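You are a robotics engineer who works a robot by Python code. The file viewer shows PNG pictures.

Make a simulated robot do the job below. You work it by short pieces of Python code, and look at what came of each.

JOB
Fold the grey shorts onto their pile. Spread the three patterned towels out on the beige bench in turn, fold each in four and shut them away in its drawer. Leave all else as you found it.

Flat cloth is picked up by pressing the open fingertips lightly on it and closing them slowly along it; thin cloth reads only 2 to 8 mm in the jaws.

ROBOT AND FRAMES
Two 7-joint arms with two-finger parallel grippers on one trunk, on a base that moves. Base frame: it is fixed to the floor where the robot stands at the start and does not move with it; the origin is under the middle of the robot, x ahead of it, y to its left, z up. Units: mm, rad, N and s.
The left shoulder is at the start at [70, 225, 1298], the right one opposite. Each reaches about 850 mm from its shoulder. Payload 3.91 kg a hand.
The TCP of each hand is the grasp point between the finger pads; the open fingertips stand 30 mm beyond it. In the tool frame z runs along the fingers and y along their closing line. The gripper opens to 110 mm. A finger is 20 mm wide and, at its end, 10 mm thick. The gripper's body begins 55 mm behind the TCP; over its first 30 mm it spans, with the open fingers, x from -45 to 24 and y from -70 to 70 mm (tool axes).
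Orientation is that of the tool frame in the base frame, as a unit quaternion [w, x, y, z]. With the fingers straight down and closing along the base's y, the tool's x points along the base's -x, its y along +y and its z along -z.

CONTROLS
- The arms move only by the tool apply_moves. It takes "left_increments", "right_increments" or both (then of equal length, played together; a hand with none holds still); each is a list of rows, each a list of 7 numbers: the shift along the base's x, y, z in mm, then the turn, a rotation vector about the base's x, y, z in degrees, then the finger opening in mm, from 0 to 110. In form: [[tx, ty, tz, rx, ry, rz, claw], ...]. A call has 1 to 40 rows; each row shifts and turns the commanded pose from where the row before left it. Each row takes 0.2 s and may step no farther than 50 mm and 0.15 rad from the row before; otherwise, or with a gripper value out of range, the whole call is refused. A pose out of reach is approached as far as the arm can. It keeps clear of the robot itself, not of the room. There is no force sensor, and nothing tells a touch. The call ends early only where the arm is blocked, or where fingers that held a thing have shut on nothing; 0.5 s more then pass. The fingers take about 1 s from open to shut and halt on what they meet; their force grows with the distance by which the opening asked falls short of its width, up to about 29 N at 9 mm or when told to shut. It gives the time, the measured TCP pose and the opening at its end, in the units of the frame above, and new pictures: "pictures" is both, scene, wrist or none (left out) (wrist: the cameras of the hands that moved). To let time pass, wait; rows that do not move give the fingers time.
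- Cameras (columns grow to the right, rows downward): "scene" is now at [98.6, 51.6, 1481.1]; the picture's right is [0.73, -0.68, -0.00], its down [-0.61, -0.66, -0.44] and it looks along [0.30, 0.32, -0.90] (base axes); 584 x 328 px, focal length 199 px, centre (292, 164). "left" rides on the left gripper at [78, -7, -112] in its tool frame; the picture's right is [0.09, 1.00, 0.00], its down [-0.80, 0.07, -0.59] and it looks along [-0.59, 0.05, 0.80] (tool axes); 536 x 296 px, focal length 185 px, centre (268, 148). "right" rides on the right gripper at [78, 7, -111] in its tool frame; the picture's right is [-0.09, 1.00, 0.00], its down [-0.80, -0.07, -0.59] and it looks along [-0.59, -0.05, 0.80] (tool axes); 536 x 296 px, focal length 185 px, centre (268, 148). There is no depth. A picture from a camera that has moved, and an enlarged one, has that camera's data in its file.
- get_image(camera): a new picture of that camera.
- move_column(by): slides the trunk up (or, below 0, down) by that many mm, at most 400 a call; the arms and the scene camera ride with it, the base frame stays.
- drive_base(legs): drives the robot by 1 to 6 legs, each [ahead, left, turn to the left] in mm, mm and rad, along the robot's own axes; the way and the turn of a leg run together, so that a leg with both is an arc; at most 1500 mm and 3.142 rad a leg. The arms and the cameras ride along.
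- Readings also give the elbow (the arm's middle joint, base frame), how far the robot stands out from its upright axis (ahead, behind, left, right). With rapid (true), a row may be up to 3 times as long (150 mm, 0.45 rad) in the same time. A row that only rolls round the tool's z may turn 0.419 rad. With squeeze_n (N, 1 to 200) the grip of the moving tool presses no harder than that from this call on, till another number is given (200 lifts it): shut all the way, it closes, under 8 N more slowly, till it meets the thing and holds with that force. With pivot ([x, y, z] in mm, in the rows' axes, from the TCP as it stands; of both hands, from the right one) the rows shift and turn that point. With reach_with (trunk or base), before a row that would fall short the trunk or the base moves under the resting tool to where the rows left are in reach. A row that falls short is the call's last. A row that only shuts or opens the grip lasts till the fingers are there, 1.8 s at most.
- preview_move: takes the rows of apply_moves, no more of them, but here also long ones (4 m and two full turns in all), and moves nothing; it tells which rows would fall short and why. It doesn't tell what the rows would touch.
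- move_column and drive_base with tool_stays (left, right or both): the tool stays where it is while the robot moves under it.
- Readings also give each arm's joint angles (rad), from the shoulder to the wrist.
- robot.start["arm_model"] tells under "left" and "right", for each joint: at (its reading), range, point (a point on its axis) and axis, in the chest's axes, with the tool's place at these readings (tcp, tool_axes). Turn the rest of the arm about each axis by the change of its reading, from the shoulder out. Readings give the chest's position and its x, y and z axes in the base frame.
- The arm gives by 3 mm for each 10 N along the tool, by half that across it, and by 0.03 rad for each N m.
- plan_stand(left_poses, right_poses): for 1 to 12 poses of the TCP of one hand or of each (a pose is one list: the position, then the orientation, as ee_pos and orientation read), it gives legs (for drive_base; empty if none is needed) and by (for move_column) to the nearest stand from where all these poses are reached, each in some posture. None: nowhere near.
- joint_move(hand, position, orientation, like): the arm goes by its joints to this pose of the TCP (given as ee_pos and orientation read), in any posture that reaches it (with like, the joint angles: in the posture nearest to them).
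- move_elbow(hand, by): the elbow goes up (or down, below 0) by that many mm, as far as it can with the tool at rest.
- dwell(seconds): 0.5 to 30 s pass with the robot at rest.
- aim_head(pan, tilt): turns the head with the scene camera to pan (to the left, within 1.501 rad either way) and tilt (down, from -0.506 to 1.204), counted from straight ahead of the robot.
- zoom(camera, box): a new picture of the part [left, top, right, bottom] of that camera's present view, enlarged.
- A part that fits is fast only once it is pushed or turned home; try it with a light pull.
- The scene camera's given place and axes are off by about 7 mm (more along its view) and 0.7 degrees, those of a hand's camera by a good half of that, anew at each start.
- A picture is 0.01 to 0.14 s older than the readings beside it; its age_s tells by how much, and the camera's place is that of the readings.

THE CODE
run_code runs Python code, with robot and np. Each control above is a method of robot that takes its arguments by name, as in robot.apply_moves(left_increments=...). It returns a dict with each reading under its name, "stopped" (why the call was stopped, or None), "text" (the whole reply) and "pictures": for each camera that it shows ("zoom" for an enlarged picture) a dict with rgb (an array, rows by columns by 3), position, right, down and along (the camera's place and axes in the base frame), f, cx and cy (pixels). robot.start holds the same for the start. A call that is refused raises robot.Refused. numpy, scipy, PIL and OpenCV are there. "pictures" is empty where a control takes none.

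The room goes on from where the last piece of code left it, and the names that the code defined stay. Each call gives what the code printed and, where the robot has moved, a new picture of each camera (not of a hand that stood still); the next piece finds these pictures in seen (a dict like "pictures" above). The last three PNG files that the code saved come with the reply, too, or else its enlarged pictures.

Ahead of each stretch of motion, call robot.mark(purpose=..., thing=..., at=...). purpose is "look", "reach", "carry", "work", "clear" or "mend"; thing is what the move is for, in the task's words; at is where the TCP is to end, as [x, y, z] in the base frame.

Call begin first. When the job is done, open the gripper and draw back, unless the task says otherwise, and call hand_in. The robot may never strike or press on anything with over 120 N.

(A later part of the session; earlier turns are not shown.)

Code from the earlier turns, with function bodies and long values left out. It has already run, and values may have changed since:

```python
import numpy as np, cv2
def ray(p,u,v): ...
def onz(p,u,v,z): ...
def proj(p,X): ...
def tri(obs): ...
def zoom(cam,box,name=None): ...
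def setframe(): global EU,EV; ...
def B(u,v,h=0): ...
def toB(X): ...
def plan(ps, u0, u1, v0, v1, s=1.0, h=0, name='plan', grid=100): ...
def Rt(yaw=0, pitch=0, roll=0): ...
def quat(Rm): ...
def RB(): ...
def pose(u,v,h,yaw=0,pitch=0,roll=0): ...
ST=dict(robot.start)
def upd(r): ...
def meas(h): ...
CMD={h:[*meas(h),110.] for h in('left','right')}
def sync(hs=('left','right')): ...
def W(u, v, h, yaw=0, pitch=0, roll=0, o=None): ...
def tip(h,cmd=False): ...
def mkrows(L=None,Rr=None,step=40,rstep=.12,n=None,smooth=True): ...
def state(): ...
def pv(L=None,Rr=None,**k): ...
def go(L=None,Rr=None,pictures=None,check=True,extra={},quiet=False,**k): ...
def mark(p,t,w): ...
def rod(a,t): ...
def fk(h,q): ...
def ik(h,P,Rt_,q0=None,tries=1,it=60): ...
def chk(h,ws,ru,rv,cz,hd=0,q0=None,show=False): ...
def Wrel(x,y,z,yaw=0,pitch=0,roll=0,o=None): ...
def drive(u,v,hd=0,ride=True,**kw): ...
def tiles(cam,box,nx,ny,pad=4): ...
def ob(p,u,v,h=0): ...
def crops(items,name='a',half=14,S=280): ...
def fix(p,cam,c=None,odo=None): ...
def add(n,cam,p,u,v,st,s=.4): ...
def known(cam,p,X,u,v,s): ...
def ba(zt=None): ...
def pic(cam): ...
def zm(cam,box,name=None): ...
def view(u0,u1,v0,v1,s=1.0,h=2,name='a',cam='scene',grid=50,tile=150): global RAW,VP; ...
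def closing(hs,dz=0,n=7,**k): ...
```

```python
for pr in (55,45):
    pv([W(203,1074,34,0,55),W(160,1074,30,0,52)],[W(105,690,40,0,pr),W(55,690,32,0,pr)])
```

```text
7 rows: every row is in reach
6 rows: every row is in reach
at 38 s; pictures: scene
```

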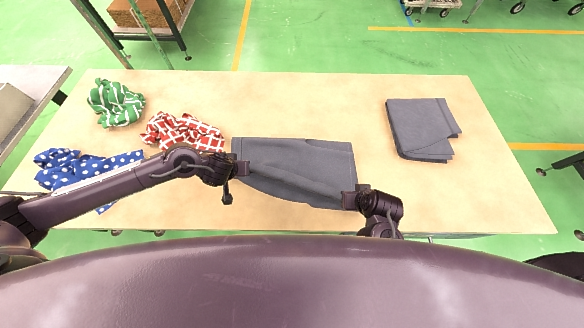

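```python
go([W(200,1074,34,0,55)],[W(103,690,40,0,58)],step=20)
zm('right',[190,40,400,160],'a');zm('left',[170,50,380,170],'b');zm('scene',[215,130,385,225],'c');
```

```text
left tip [ 198.9 1073.5   34.3] cmd [ 200. 1074.   34.] open 10.2 q [0.58, 0.92, -1.89, 1.96, 1.05, -0.83, 0.89] elb [ -57.6 1344.7  332.4]
right tip [102.4 691.2  40.6] cmd [103. 690.  40.] open 3.6 q [-1.03, -0.12, -0.02, 2.16, -0.04, -0.11, -0.1] elb [-401.8  700.   330.4]
robot [-228.7  893.1] 0.008 chest z 1298.6 t 39.3 stopped None
at 40 s; pictures: scene, right, left, a.png, b.png, c.png
```

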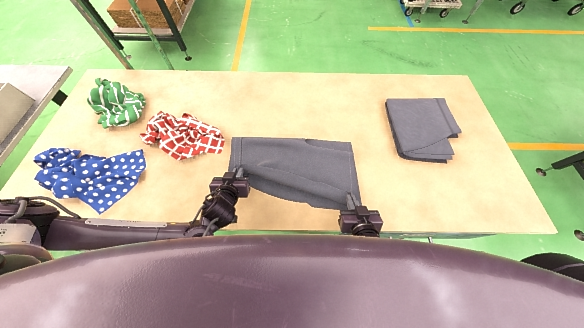

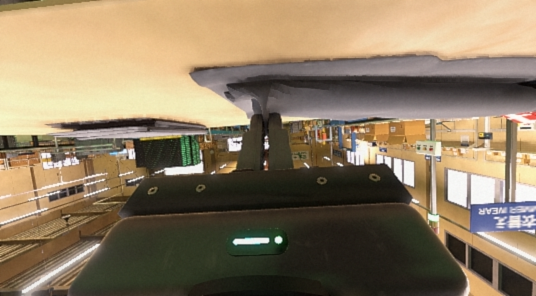

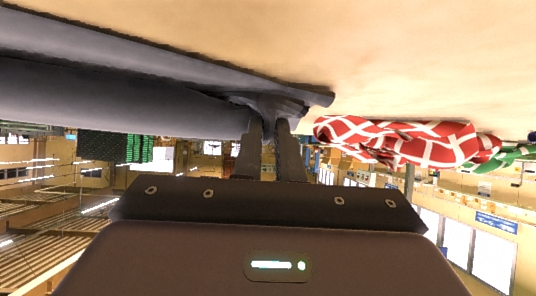

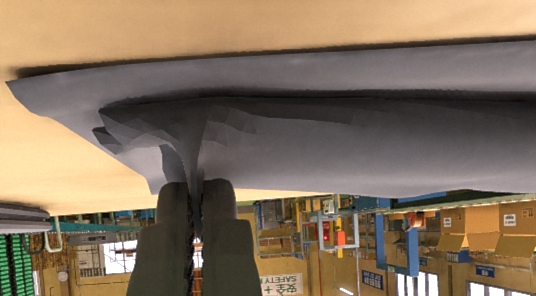

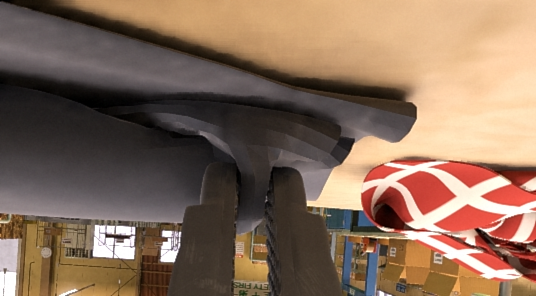

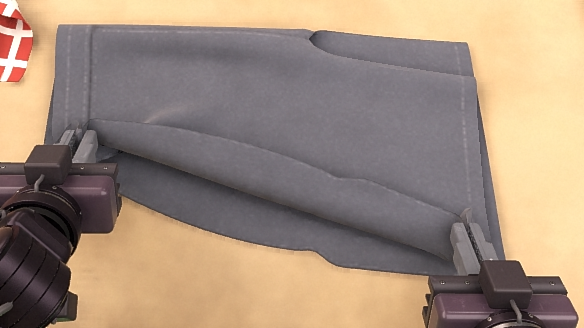

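```python
mark('clear','grey shorts',W(60,680,90,0,45))
wl=[W(195,1074,30,0,55,0,35),W(150,1080,32,0,52,0,50),W(130,1150,110,0,35,0,70)]
wr=[W(100,690,34,0,58,0,35),W(58,688,32,0,56,0,50),W(70,640,100,0,35,0,50)]
go(wl,wr,n=[3,3,None],step=35)
view(-30,500,560,1200,s=1.5,h=8);
```

```text
Traceback (most recent call last):
  File "code27", line 5, in <module>
    go(wl,wr,n=[3,3,None],step=35)
    ~~^^^^^^^^^^^^^^^^^^^^^^^^^^^^
  File "code10", line 65, in go
    raise Exception('NOT RUN (from row %d of %d): '%(i,N)+t)
Exception: NOT RUN (from row 0 of 10): right hand would fall short: row 10 (row 10: joint 1, 4 at its end (1 is at the shoulder); short by 11.0 mm and 0.035 rad; the last pose is in reach with the trunk moved by 50.0 mm; with reach_with the robot looks for a place from which the rows are in reach)
at 40 s; pictures: scene
```

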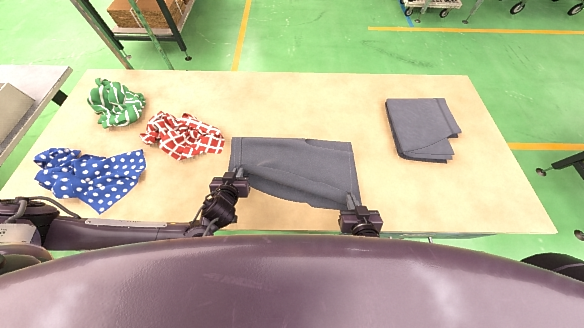

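```python
wr=[W(100,690,34,0,58,0,35),W(58,688,32,0,56,0,50),W(90,580,80,0,35,0,50)]
go(wl,wr,n=[3,3,None],step=35)
view(-30,500,560,1200,s=1.5,h=8);
```

```text
left tip [ 130.6 1149.2  110.5] cmd [ 130. 1150.  110.] open 70.0 q [0.78, 1.56, -1.67, 2.45, -0.11, -0.88, 1.66] elb [-145.9 1416.4  482.4]
right tip [ 89.6 578.8  80.4] cmd [ 90. 580.  80.] open 50.0 q [-0.95, 0.2, 0.45, 2.39, -0.62, -0.74, 0.65] elb [-382.7  596.4  315.4]
robot [-228.7  893.1] 0.008 chest z 1298.5 t 42.3 stopped None
at 42 s; pictures: scene, right, left, a.png
```

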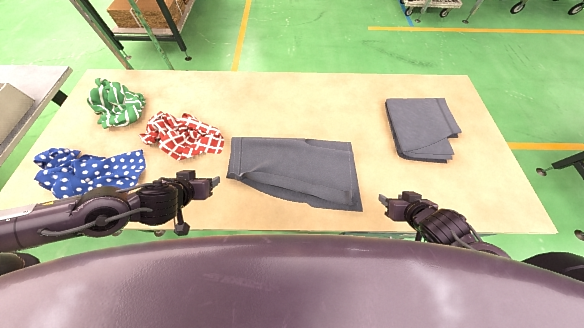

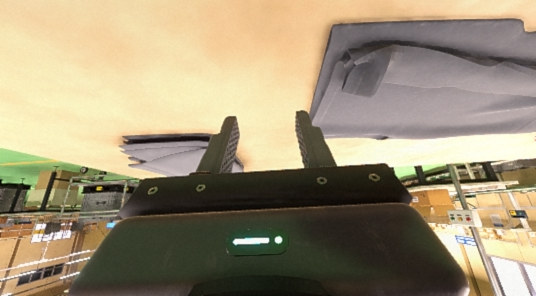

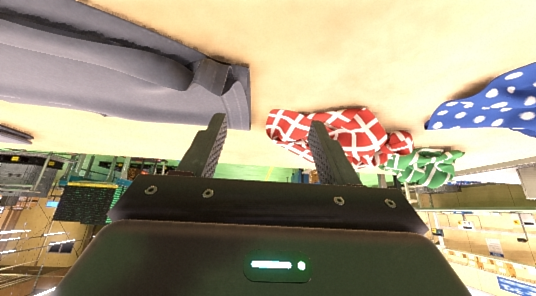

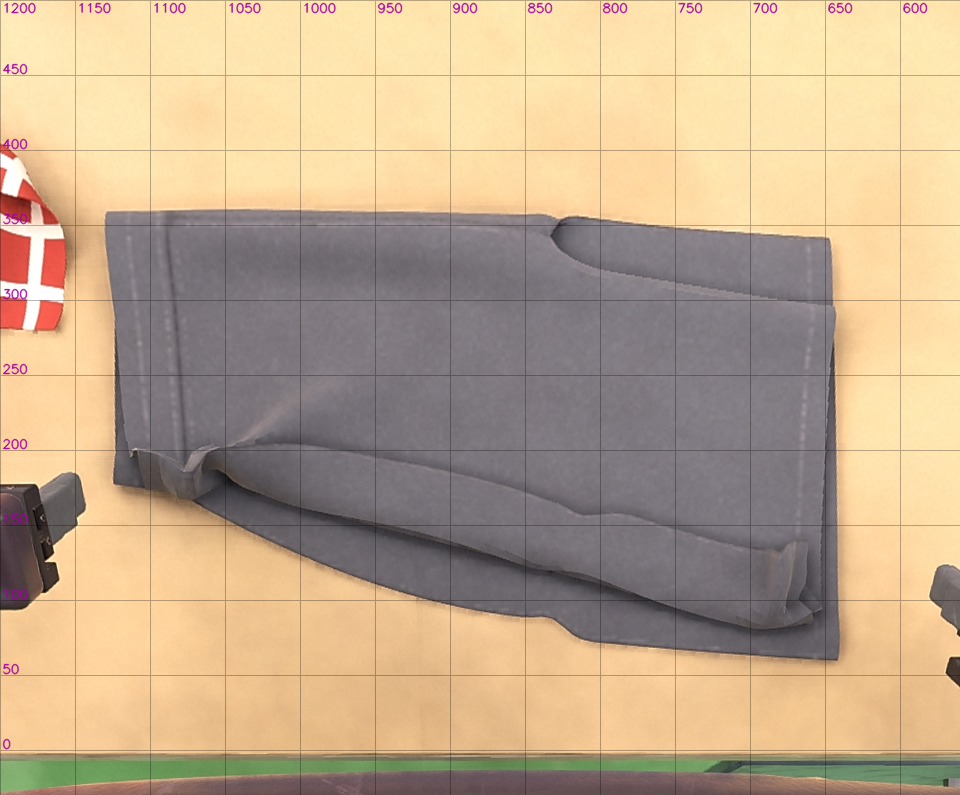

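```python
wl=W(183,950,30,-103,0,0,40);wr=W(126,715,30,77,0,0,40)
mark('mend','grey shorts',wl)
L_=[W(170,1040,90,-55,15),wl];R_=[W(120,660,85,40,15),wr]
print(chk('left',L_+[W(350,950,250,-95,35)],-229,893,1298,q0=ST['left_joint angles'],show=True),chk('right',R_+[W(345,715,275,85,40)],-229,893,1298,q0=ST['right_joint angles'],show=True))
go(L_,R_)
zm('right',[190,60,350,150],'a');zm('left',[190,60,350,150],'b');
```

```text
left [ 162.2 1040.   119. ] 0.0 [1.31, 0.8, -1.75, 2.1, -1.25, -0.58, 1.84] elbow [  56. 1320.  441.]
left [183. 950.  60.] 0.0 [1.33, 0.37, -1.87, 1.63, -1.2, -0.24, 1.02] elbow [ 119. 1209.  428.]
left [332.8 950.  274.6] 0.0 [1.79, 0.42, -1.83, 1.77, -1.22, -0.43, 1.24] elbow [ 117. 1222.  558.]
right [112.2 660.  114. ] 0.0 [0.64, 1.2, -1.1, 2.28, -1.25, -0.71, 1.73] elbow [-75. 395. 403.]
right [126. 715.  60.] 0.0 [1.17, 0.85, -1.73, 1.95, -1.23, -0.41, 1.29] elbow [ 38. 456. 413.]
right [325.7 715.  298. ] 0.0 [1.67, 0.89, -1.64, 2.01, -1.22, -0.56, 1.12] elbow [ 46. 447. 517.]
(0.0, 0.22) (0.0, 0.21)
left tip [182.5 950.2  30.3] cmd [183. 950.  30.] open 40.0 q [1.26, 0.4, -1.76, 1.64, -1.27, -0.31, 0.99] elb [ 109.3 1216.1  409.4]
right tip [126.1 715.6  30.7] cmd [126. 715.  30.] open 39.1 q [0.85, 0.85, -1.34, 1.95, -1.42, -0.55, 1.23] elb [  8.1 454.3 363.4]
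robot [-228.7  893.1] 0.008 chest z 1298.1 t 47.1 stopped None
at 47 s; pictures: scene, right, left, a.png, b.png
```

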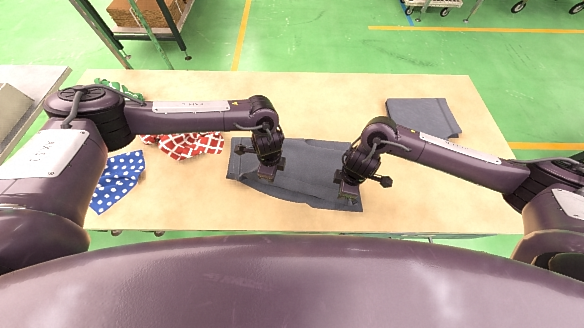

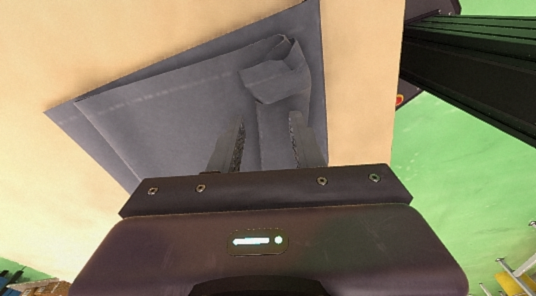

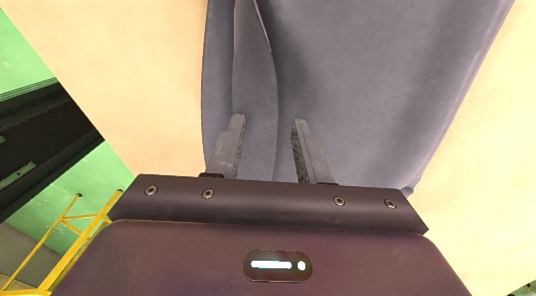

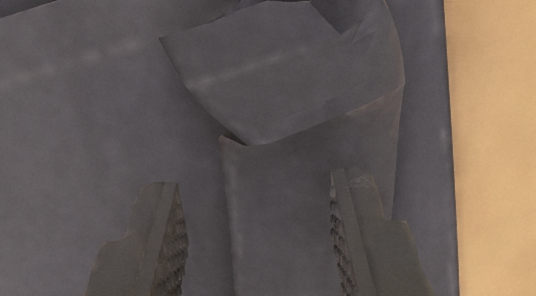

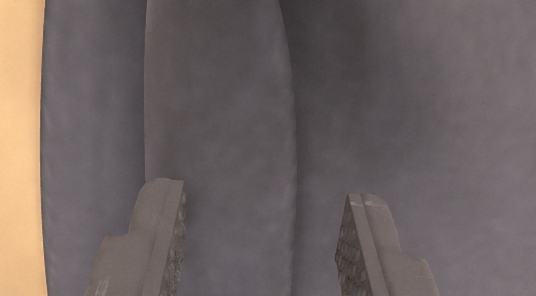

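```python
go([W(185,950,10,-103,0,0,40)],[W(127,712,10,77,0,0,40)],step=10)
zm('right',[190,60,350,150],'a');zm('left',[190,60,350,150],'b');
```

```text
left tip [184.3 950.1  10.1] cmd [185. 950.  10.] open 40.0 q [1.23, 0.38, -1.78, 1.58, -1.23, -0.32, 0.95] elb [ 108.7 1212.2  400.4]
right tip [126.4 712.8  10.9] cmd [127. 712.  10.] open 39.1 q [0.91, 0.86, -1.46, 1.91, -1.3, -0.53, 1.19] elb [ 13.  453.5 371.4]
robot [-228.7  893.1] 0.008 chest z 1297.9 t 48.2 stopped None
at 48 s; pictures: scene, right, left, a.png, b.png
```

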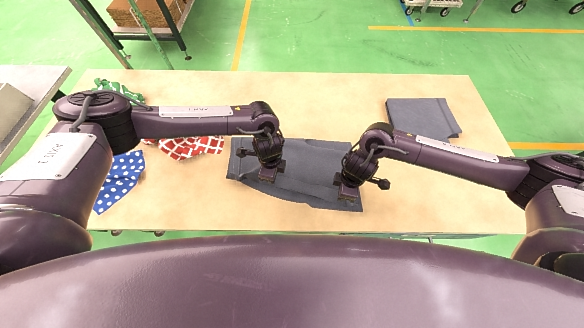

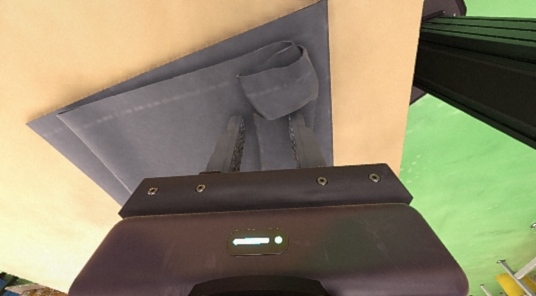

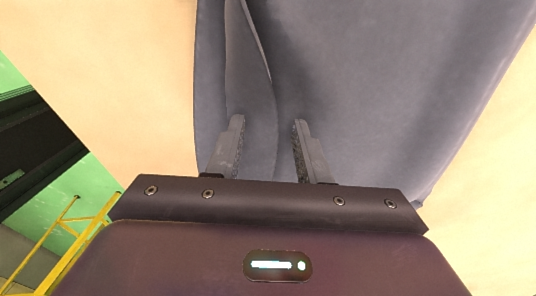

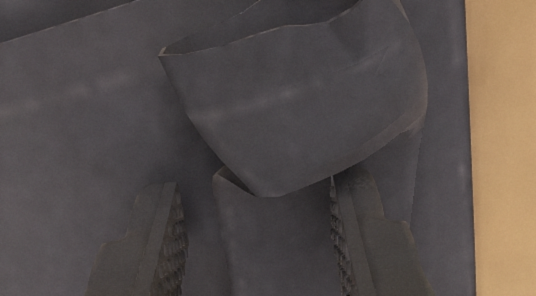

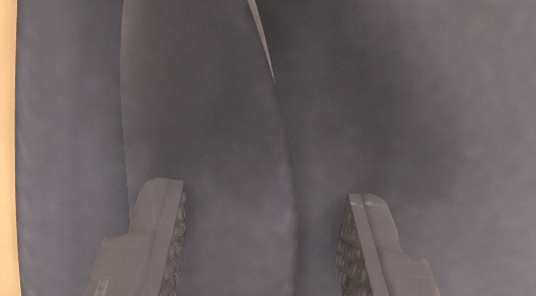

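```python
def closing(hs,dz=0,n=8,shift=None,**k):
    w={}
    for h in hs:
        s=np.zeros(3) if shift is None else np.array(shift[h])
        p=CMD[h][0]+[0,0,dz]+s
        w[h]=[(p,None,12),(None,None,0)]
    return go(w.get('left'),w.get('right'),n=[n,1],check=False,smooth=False,**k)
closing(['left','right'],dz=-1.5,n=7)
zm('right',[190,60,350,150],'a');zm('left',[190,60,350,150],'b');
```

```text
left tip [183.7 950.5   9.1] cmd [185.  950.    8.5] open 3.7 q [1.23, 0.38, -1.78, 1.58, -1.23, -0.32, 0.94] elb [ 107.7 1212.3  399.4]
right tip [126.6 712.6   9.7] cmd [127.  712.    8.5] open 7.8 q [0.9, 0.85, -1.46, 1.91, -1.31, -0.54, 1.19] elb [ 14.1 454.3 370.4]
robot [-228.7  893.1] 0.008 chest z 1297.9 t 70.2 stopped None
at 70 s; pictures: scene, right, left, a.png, b.png
```

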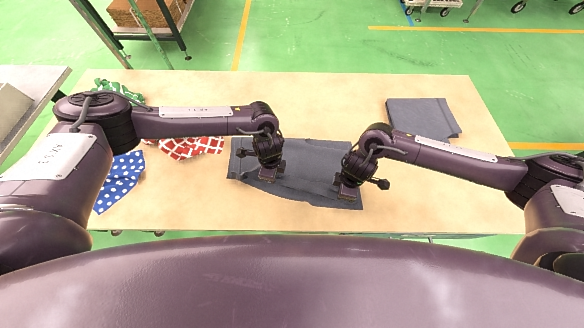

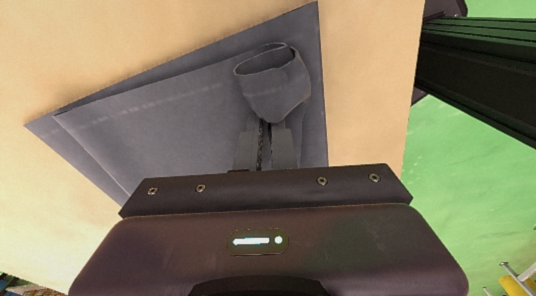

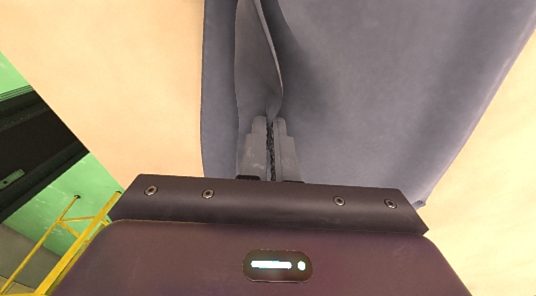

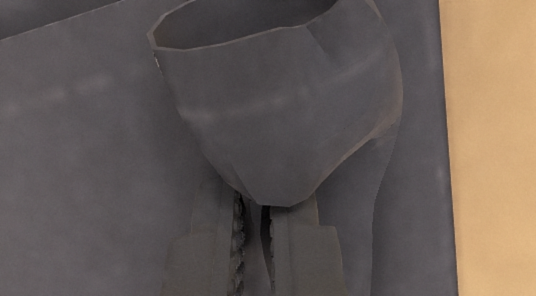

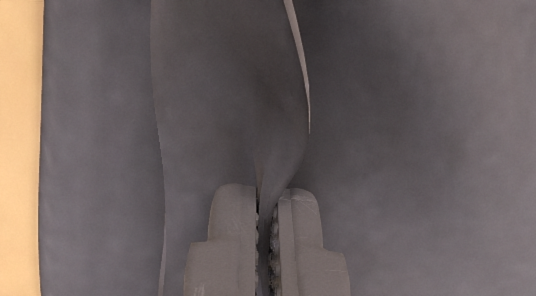

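```python
mark('mend','grey shorts',W(365,712,280,85,25))
go([W(185,950,70,-103,8),W(260,950,185,-100,18),W(352,950,240,-97,25)],[W(135,712,75,79,8),W(245,712,200,83,18),W(368,712,280,85,25)],step=35)
zm('scene',[215,100,385,225],'a');
```

```text
left tip [351.7 950.4 239.7] cmd [352. 950. 240.] open 2.6 q [1.85, 0.37, -1.88, 1.67, -1.21, -0.18, 1.15] elb [ 117.4 1209.7  572.4]
right tip [368.6 713.5 280.6] cmd [368. 712. 280.] open 2.6 q [1.89, 0.73, -1.81, 1.75, -1.26, -0.15, 1.09] elb [ 71.4 481.1 568.4]
robot [-228.7  893.1] 0.008 chest z 1297.9 t 73.1 stopped None
at 74 s; pictures: scene, right, left, a.png
```

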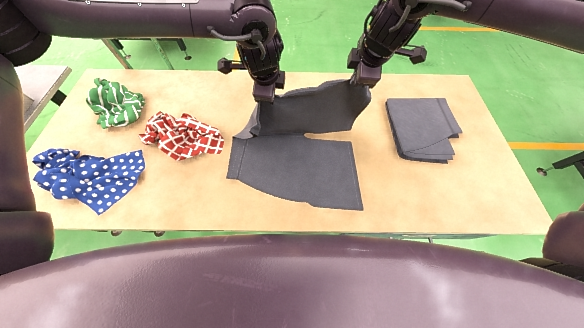

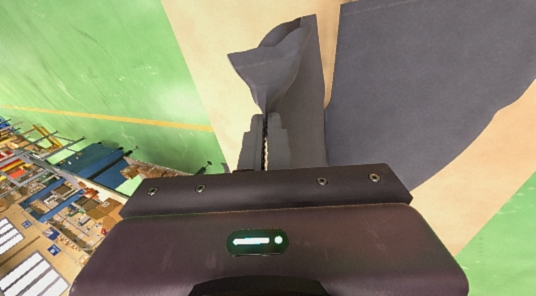

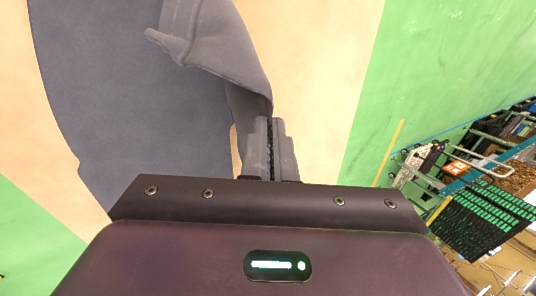

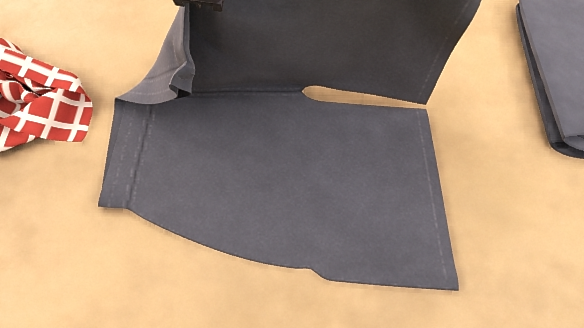

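```python
za=zm('scene',[222,90,322,146],'a');zb=zm('left',[120,0,320,130],'b');zc=zm('right',[200,0,400,130],'c')
```

```text
at 76 s; pictures: a.png, b.png, c.png
```

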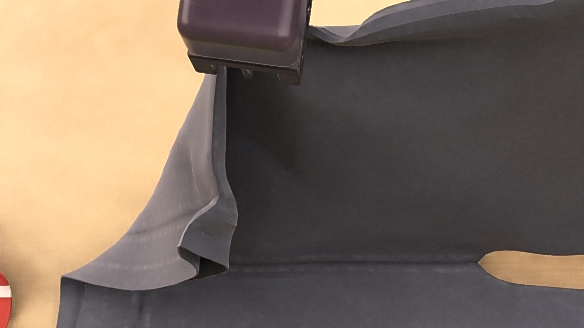

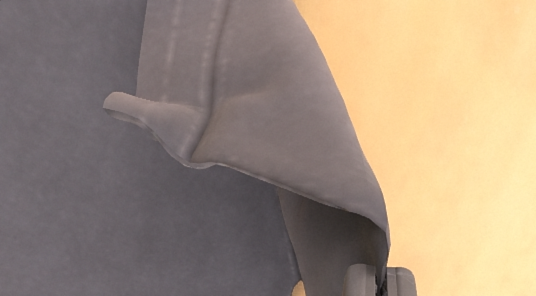

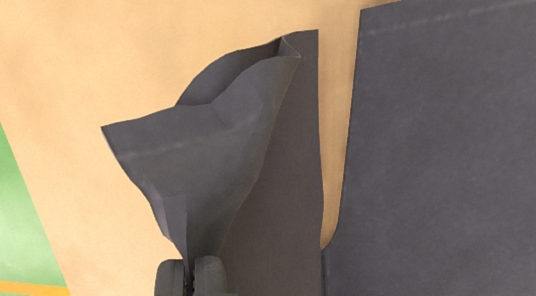

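```python
print(toB(tri([(za,218,198),(zb,104,104)])[0]),toB(tri([(za,218,198),(zb,195,166)])[0]))
go([W(340,1012,190,-90,20,25)],[W(362,772,255,88,25,0)],step=25)
za=zm('scene',[212,90,332,170],'a');
```

```text
[ 285.  1000.4  183.5] [302.9 988.9 168.8]
left tip [ 340.3 1011.6  189.9] cmd [ 340. 1012.  190.] open 2.6 q [1.89, 0.02, -2.21, 1.44, -1.36, -0.01, 1.43] elb [ 130.  1110.2  583.4]
right tip [362.  773.4 254.7] cmd [362. 772. 255.] open 2.6 q [1.83, 0.57, -1.82, 1.72, -1.25, -0.2, 1.18] elb [100.5 520.9 562.4]
robot [-228.7  893.1] 0.008 chest z 1298.8 t 77.7 stopped None
at 78 s; pictures: scene, right, left, a.png
```

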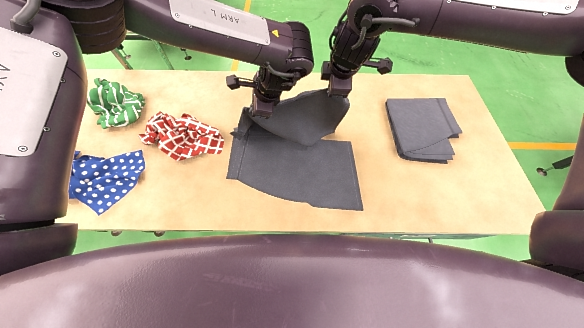

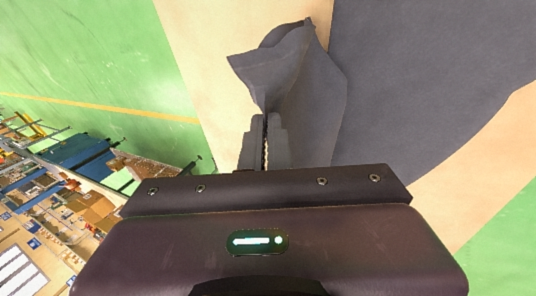

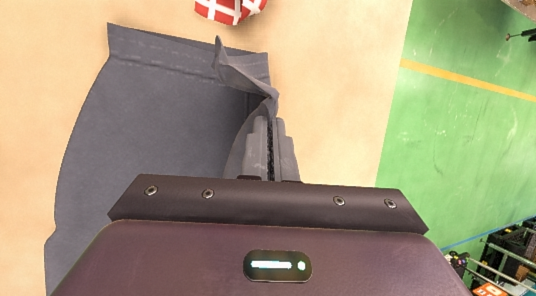

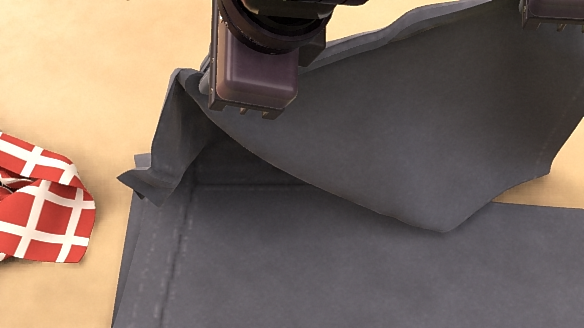

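```python
go([W(265,1012,152,-92,25,22),W(205,990,115,-95,28,18)],[W(290,768,238,88,28,0),W(200,748,185,87,30,0)],step=25)
za=zm('scene',[212,110,372,205],'a');
```

```text
left tip [204.1 989.8 115.9] cmd [205. 990. 115.] open 2.6 q [1.82, -0.02, -2.27, 1.95, -1.3, -0.34, 1.94] elb [ 134.9 1097.2  561.4]
right tip [199.7 748.  185.9] cmd [200. 748. 185.] open 2.6 q [1.79, 0.76, -2.0, 2.35, -1.24, -0.61, 1.6] elb [ 72.4 474.9 541.4]
robot [-228.7  893.1] 0.008 chest z 1297.5 t 80.5 stopped None
at 81 s; pictures: scene, right, left, a.png
```

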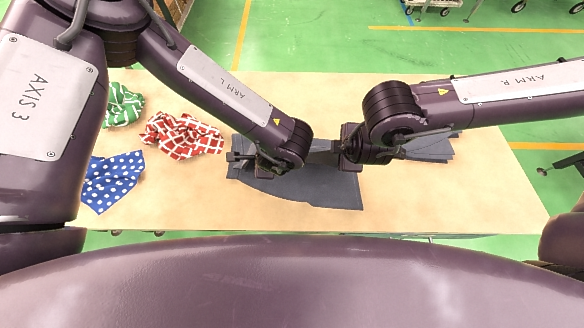

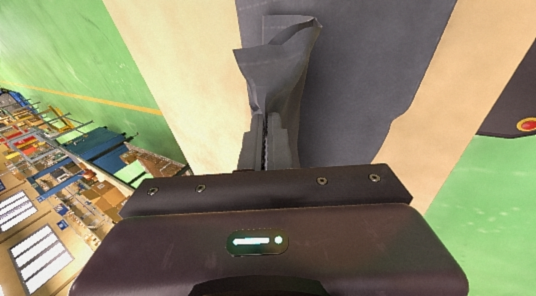

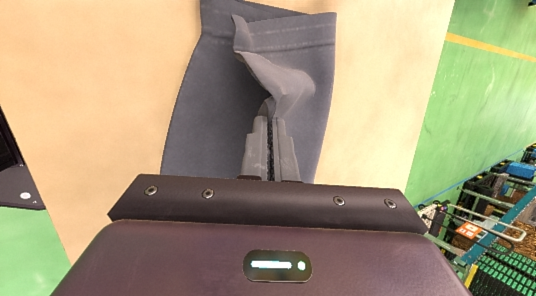

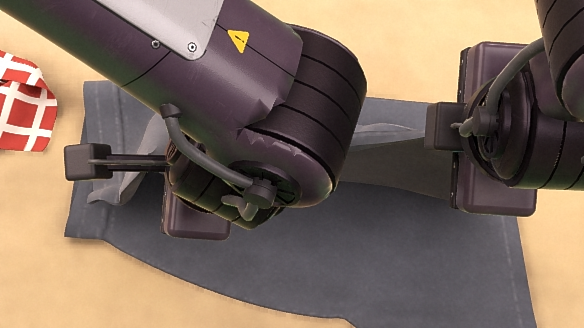

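```python
L_=[W(150,962,58,-100,30,8),W(120,950,18,-103,30,0)];R_=[W(125,726,95,86,28,0),W(76,712,20,85,28,0)]
go(L_,R_,step=25)
za=zm('scene',[212,125,382,220],'a');
```

```text
left tip [119.  950.7  18.2] cmd [120. 950.  18.] open 2.6 q [1.5, 0.02, -2.39, 2.01, -1.05, -0.88, 1.78] elb [ 139.2 1110.7  465.4]
right tip [ 76.7 713.   21.5] cmd [ 76. 712.  20.] open 2.6 q [1.41, 0.84, -2.57, 2.29, -0.11, -1.14, 0.79] elb [ 49.2 451.4 450.4]
robot [-228.7  893.2] 0.008 chest z 1298.5 t 84.0 stopped None
at 84 s; pictures: scene, right, left, a.png
```

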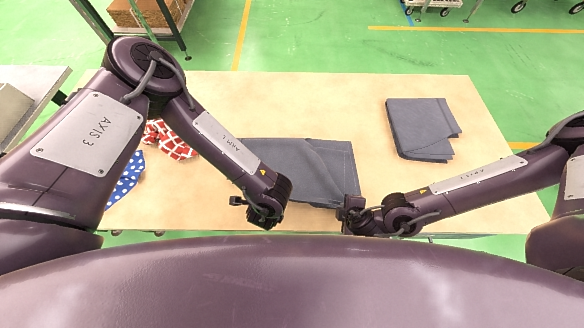

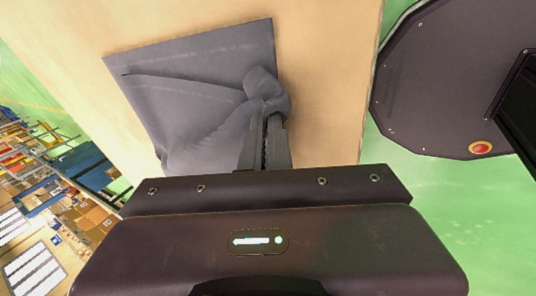

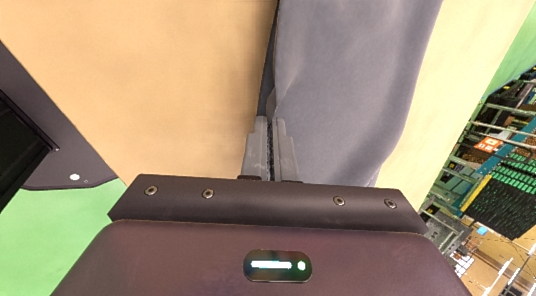

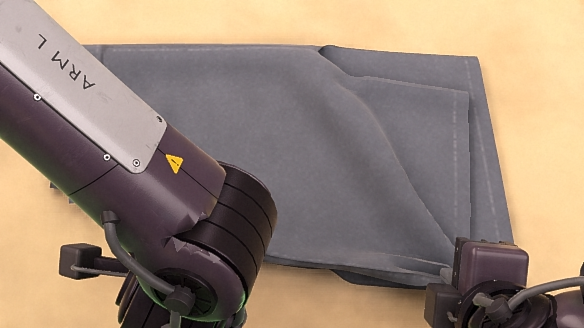

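```python
go([W(120,950,14,-103,30,0)],[W(80,682,22,85,28,0)],step=12)
za=zm('scene',[212,125,382,220],'a');zc=zm('right',[100,10,340,170],'c')
```

```text
left tip [117.9 947.2  14.9] cmd [120. 950.  14.] open 2.6 q [1.44, 0.09, -2.34, 2.0, -1.06, -0.93, 1.69] elb [ 136.8 1132.4  447.4]
right tip [ 81.2 686.3  24.2] cmd [ 80. 682.  22.] open 2.6 q [1.37, 1.07, -2.58, 2.3, 0.14, -1.03, 0.39] elb [ -6.6 410.1 451.4]
robot [-228.7  893.1] 0.008 chest z 1297.9 t 85.2 stopped None
at 86 s; pictures: scene, right, left, a.png, c.png
```

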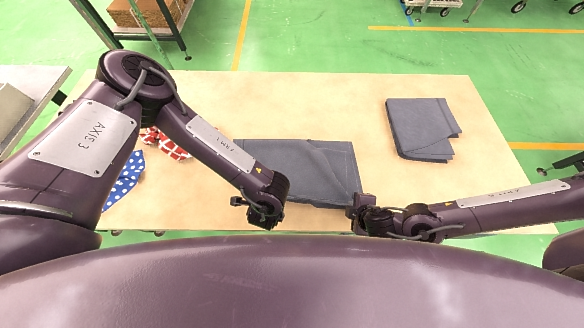

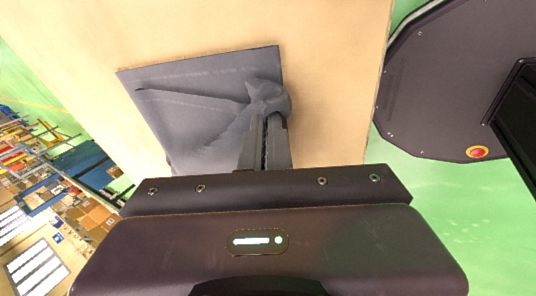

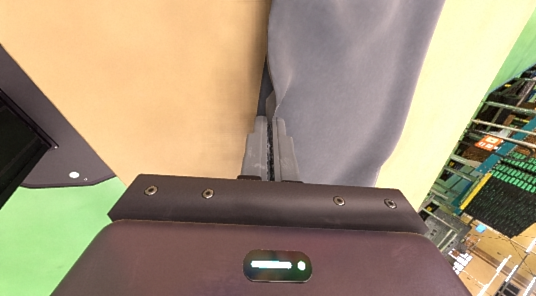

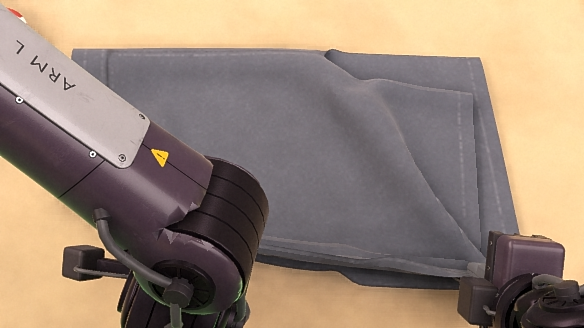

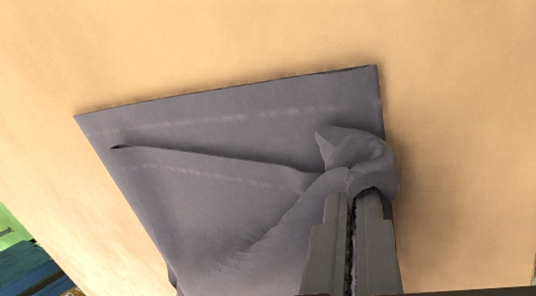

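```python
mark('clear','grey shorts',W(200,1190,110,0,0))
L_=[W(120,950,14,-103,30,0,14),W(108,952,26,-103,28,0,40),W(130,1040,100,-60,15,0,60),W(230,1190,120,0,0,0,70)]
R_=[W(80,690,20,85,28,0,14),W(68,690,34,85,26,0,40),W(90,620,95,85,15,0,50),W(150,540,120,85,5,0,50)]
go(L_,R_,n=[2,3,None,None])
view(-30,450,560,1200,s=1.6,h=8);
```

```text
left tip [ 229.1 1190.7  120.2] cmd [ 230. 1190.  120.] open 70.2 q [1.65, 1.01, -1.96, 1.77, -1.25, -0.02, 2.31] elb [  14.3 1362.   506.5]
right tip [149.5 541.2 121.1] cmd [150. 540. 120.] open 50.5 q [1.49, 1.45, -1.79, 2.09, -1.24, -0.21, 0.71] elb [-97.2 371.7 490.4]
robot [-228.7  893.1] 0.008 chest z 1297.9 t 90.6 stopped None
at 91 s; pictures: scene, right, left, a.png
```

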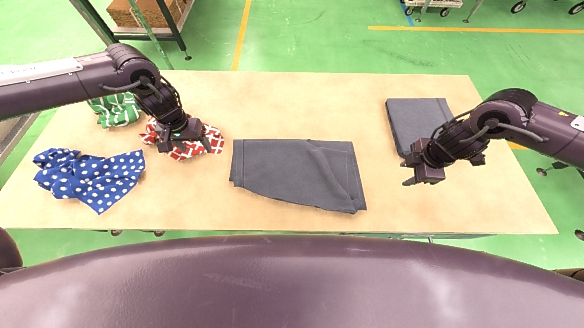

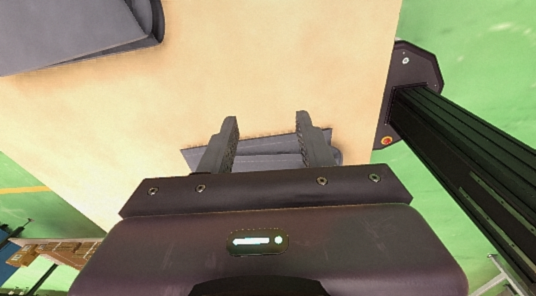

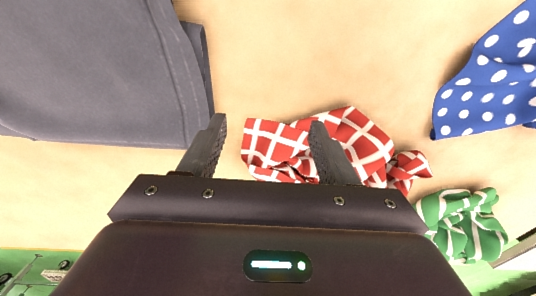

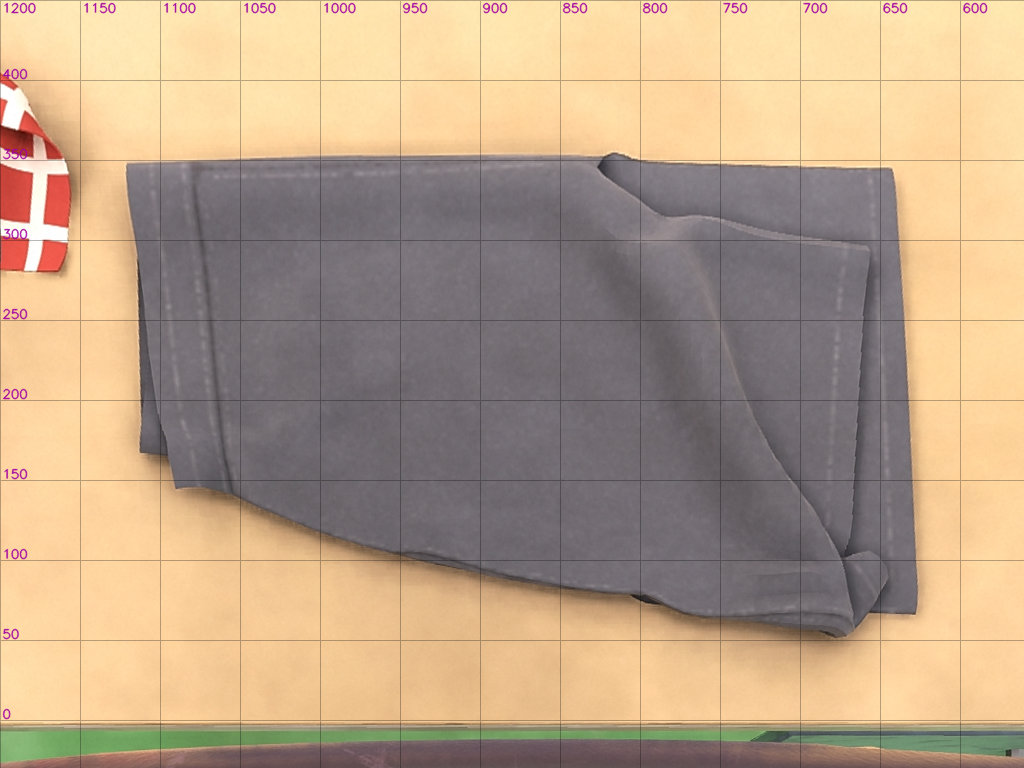

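```python
mark('mend','grey shorts',W(280,672,7,0,0))
go([W(250,1110,70,5,0,0,70),W(252,1092,35,5,0,0,70)],[W(235,630,75,30,0,0,40),W(280,672,25,0,0,0,40)])
go(None,[W(280,672,6,0,0,0,40)],step=10)
zc=zm('right',[190,60,350,150],'a')
def closing(hs,dz=0,n=3,shift=None,**k):
    w={}
    for h in hs:
        s=np.zeros(3) if shift is None else np.array(shift[h])
        w[h]=[(CMD[h][0]+[0,0,dz]+s,None,0)]
    return go(w.get('left'),w.get('right'),n=[n],check=False,smooth=False,**k)
```

```text
left tip [ 251.  1092.4   34.6] cmd [ 252. 1092.   35.] open 70.2 q [1.43, 0.67, -1.95, 1.55, -1.1, -0.1, 2.53] elb [  84.  1288.3  461.4]
right tip [279.8 673.   25.9] cmd [280. 672.  25.] open 40.5 q [1.26, 0.68, -1.7, 1.39, -1.2, -0.18, 2.26] elb [ 77.5 493.3 425.4]
robot [-228.7  893.1] 0.008 chest z 1301.1 t 93.9 stopped None
left tip [ 251.4 1092.4   34.7] cmd [ 252. 1092.   35.] open 70.2 q [1.43, 0.67, -1.95, 1.55, -1.1, -0.1, 2.53] elb [  84.  1288.3  461.4]
right tip [280.2 673.1   7.2] cmd [280. 672.   6.] open 40.5 q [1.23, 0.66, -1.71, 1.34, -1.17, -0.18, 2.24] elb [ 78.5 499.2 416.5]
robot [-228.7  893.1] 0.008 chest z 1301.1 t 94.7 stopped None
at 95 s; pictures: scene, right, left, a.png
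```

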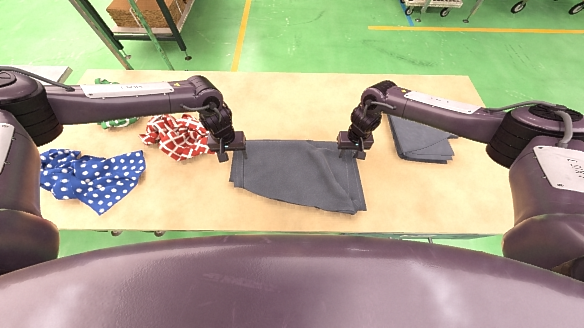

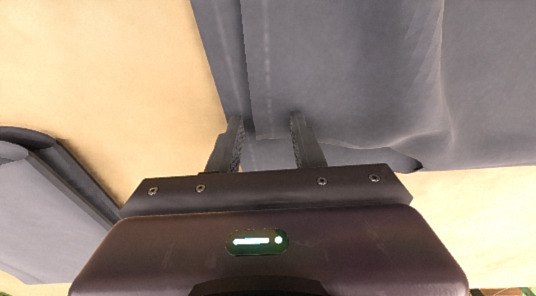

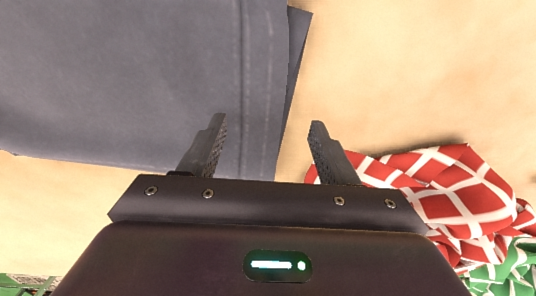

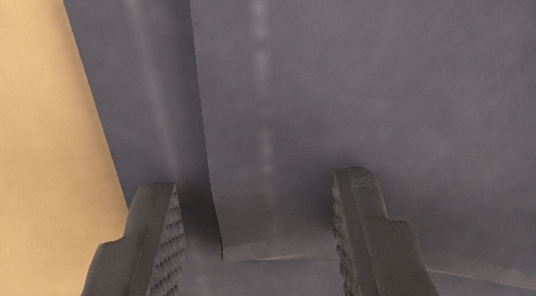

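```python
closing(['right'],dz=-.5,n=3)
zc=zm('right',[190,60,350,150],'a')
```

```text
left tip [ 251.1 1092.6   34.7] cmd [ 252. 1092.   35.] open 70.2 q [1.43, 0.67, -1.95, 1.55, -1.1, -0.1, 2.53] elb [  84.  1288.3  461.4]
right tip [279.5 673.5   6.9] cmd [280.  672.    5.5] open 3.1 q [1.23, 0.67, -1.71, 1.35, -1.16, -0.18, 2.23] elb [ 78.3 498.2 416.4]
robot [-228.7  893.1] 0.008 chest z 1301.1 t 97.3 stopped None
at 98 s; pictures: scene, right, a.png
```

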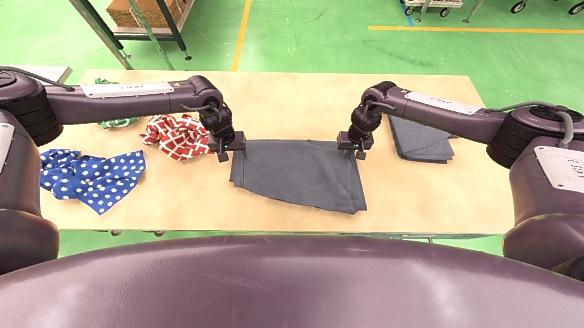

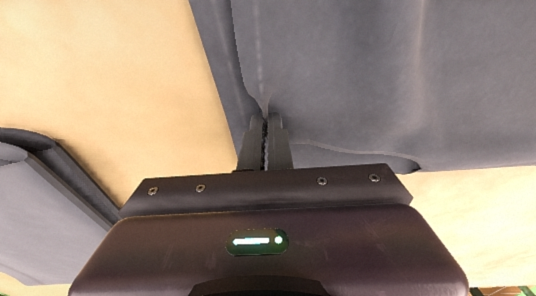

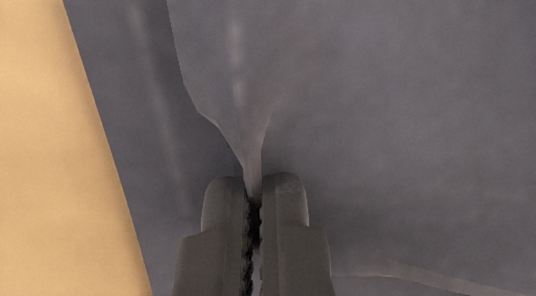

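```python
go(None,[W(295,665,32,0,0,0),W(330,652,26,0,0,8),W(330,652,13,0,0,10)],step=15)
mark('clear','grey shorts',W(300,560,90,0,0))
go(None,[W(330,650,14,0,0,10,30),W(328,635,45,0,0,8,45),W(280,550,100,0,5,0,60)],n=[2,None,None])
view(-30,450,560,1200,s=1.6,h=8);
```

```text
left tip [ 251.1 1092.3   34.7] cmd [ 252. 1092.   35.] open 70.2 q [1.44, 0.67, -1.95, 1.56, -1.1, -0.1, 2.54] elb [  83.2 1289.5  460.4]
right tip [330.8 653.2  13.4] cmd [330. 652.  13.] open 2.7 q [1.25, 0.65, -1.68, 1.1, -1.09, 0.07, 2.02] elb [ 82.  501.7 418.4]
robot [-228.7  893.1] 0.008 chest z 1298.7 t 99.4 stopped None
left tip [ 251.4 1092.1   34.7] cmd [ 252. 1092.   35.] open 70.2 q [1.44, 0.67, -1.95, 1.55, -1.1, -0.1, 2.54] elb [  84.2 1289.3  460.4]
right tip [279.6 550.1 100.7] cmd [280. 550. 100.] open 59.5 q [1.41, 1.05, -1.69, 1.58, -1.23, -0.13, 2.09] elb [  8.8 416.7 471.4]
robot [-228.7  893.1] 0.008 chest z 1298.7 t 102.2 stopped None
at 102 s; pictures: scene, right, a.png
```

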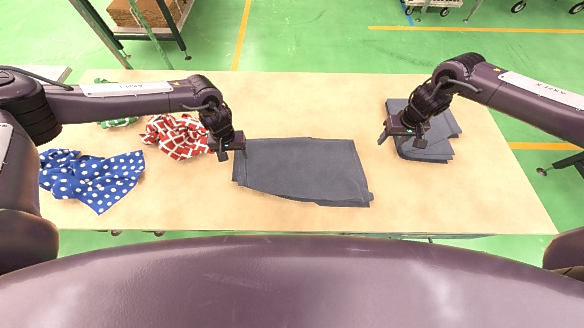

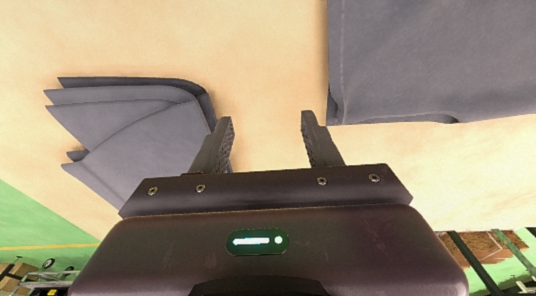

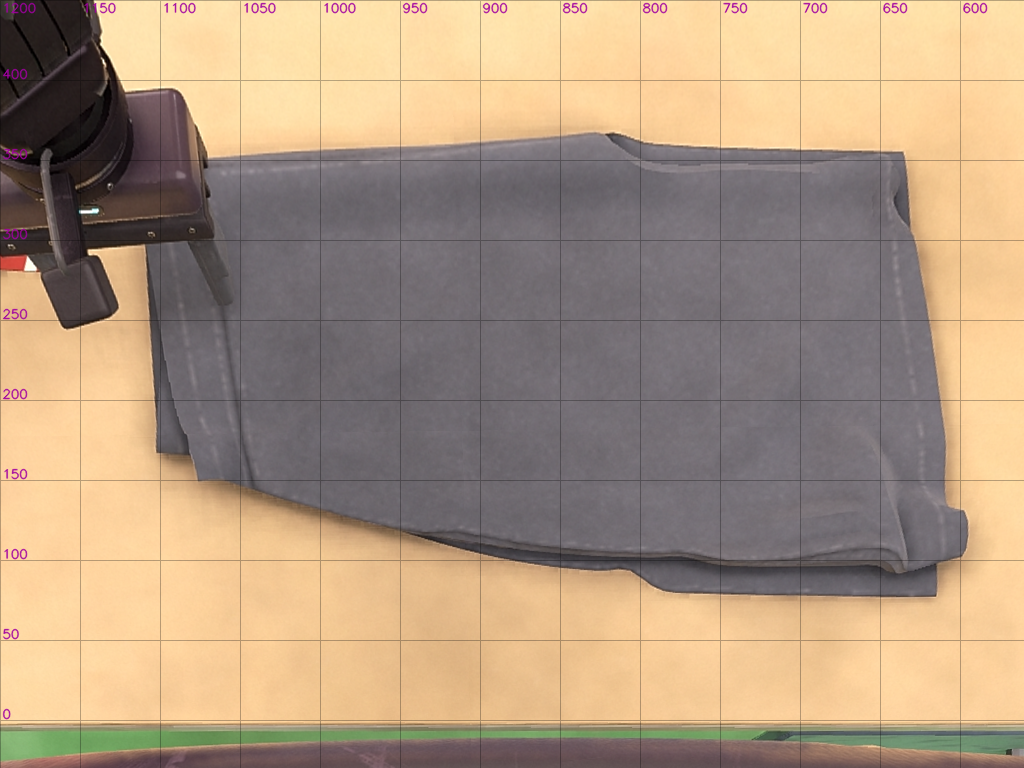

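```python
mark('reach','grey shorts',W(250,1081,3,4,0,-4))
go([W(250,1081,14,4,0,-4),W(250,1081,2.5,4,0,-4)],step=[20,6])
closing(['left'],n=5,shift={'left':-14*EV})
zc=zm('left',[190,60,350,150],'a')
```

```text
left tip [ 249.3 1081.3    4.5] cmd [ 250.  1081.     2.5] open 70.0 q [1.38, 0.66, -1.98, 1.51, -0.98, -0.08, 2.48] elb [  82.  1288.7  445.4]
right tip [279.3 549.9 100.7] cmd [280. 550. 100.] open 59.5 q [1.41, 1.05, -1.69, 1.58, -1.24, -0.13, 2.09] elb [  8.8 416.7 470.4]
robot [-228.7  893.1] 0.008 chest z 1297.7 t 103.4 stopped None
left tip [ 250.  1064.8    6.7] cmd [ 250.  1067.     2.5] open 8.8 q [1.38, 0.63, -1.96, 1.51, -0.99, -0.08, 2.5] elb [  86.8 1280.8  442.4]
right tip [279.  549.6 100.8] cmd [280. 550. 100.] open 59.5 q [1.41, 1.05, -1.69, 1.58, -1.24, -0.13, 2.09] elb [  8.8 416.7 470.4]
robot [-228.7  893.1] 0.008 chest z 1297.6 t 105.6 stopped None
at 106 s; pictures: scene, left, a.png
```

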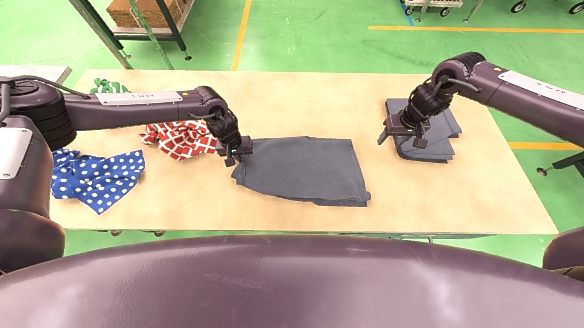

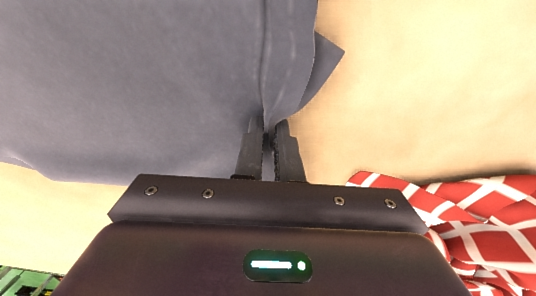

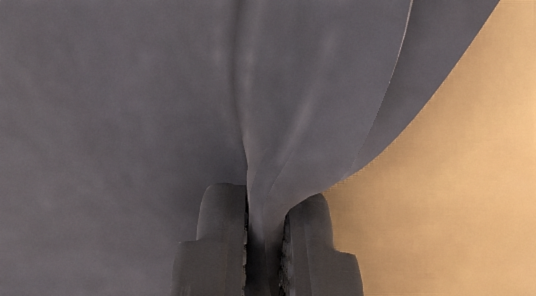

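```python
mark('work','grey shorts',W(250,652,28,4,0,40))
go([W(250,1040,65,4,0,0),W(250,965,145,4,0,8)],[W(250,470,120,0,5,0),W(200,380,130,0,10,0)],step=30)
zc=zm('scene',[210,110,380,215],'a')
```

```text
left tip [248.8 963.3 145.2] cmd [250. 965. 145.] open 8.3 q [1.74, 0.23, -2.0, 1.57, -1.31, 0.13, 2.95] elb [ 134.  1170.3  542.4]
right tip [198.8 378.8 129.6] cmd [200. 380. 130.] open 59.5 q [1.36, 1.57, -1.62, 1.67, -1.14, -0.04, 1.67] elb [-132.5  366.5  495.4]
robot [-228.7  893.1] 0.008 chest z 1299.0 t 108.4 stopped None
at 109 s; pictures: scene, right, left, a.png
```

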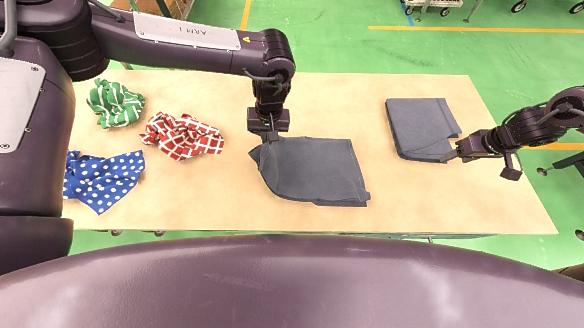

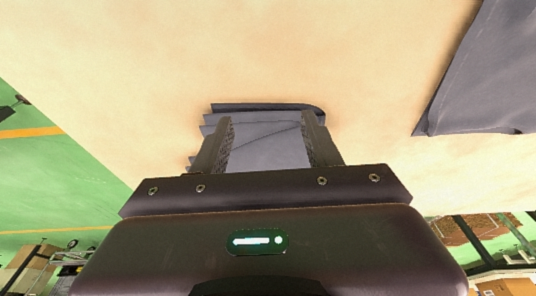

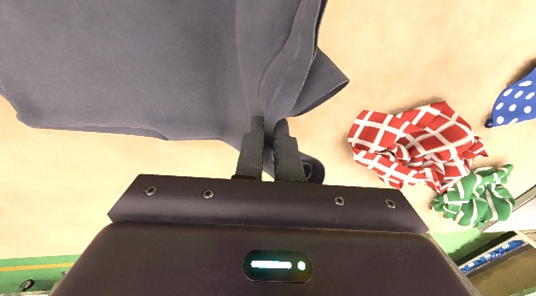

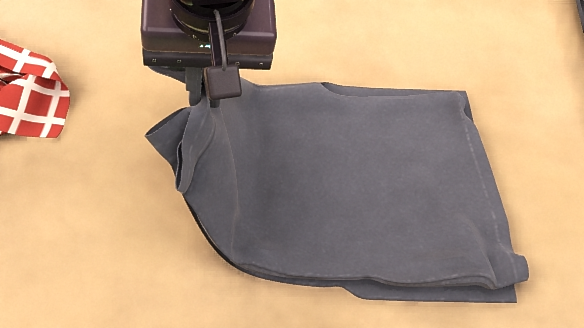

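```python
L_=[W(248,860,175,4,0,18),W(240,760,145,4,0,30),W(232,685,85,4,0,40),W(230,650,40,4,0,45)]
t=pv(L_,step=30)
if 'fall short' not in t:
    go(L_,step=30);zc=zm('scene',[260,110,430,215],'a')
```

```text
14 rows: left hand would fall short: row 5, 6, 7, 8, 9, 10, 11, 12, 13, 14 (row 5: the arm would meet the robot's body; short by 20.0 mm and 0.035 rad; no clear posture reaches the last pose from here; it does with the base 0.0 mm ahead and -450.0 to the left; with reach_with the robot looks for a place from which the rows are in reach)
at 109 s; pictures: scene
```

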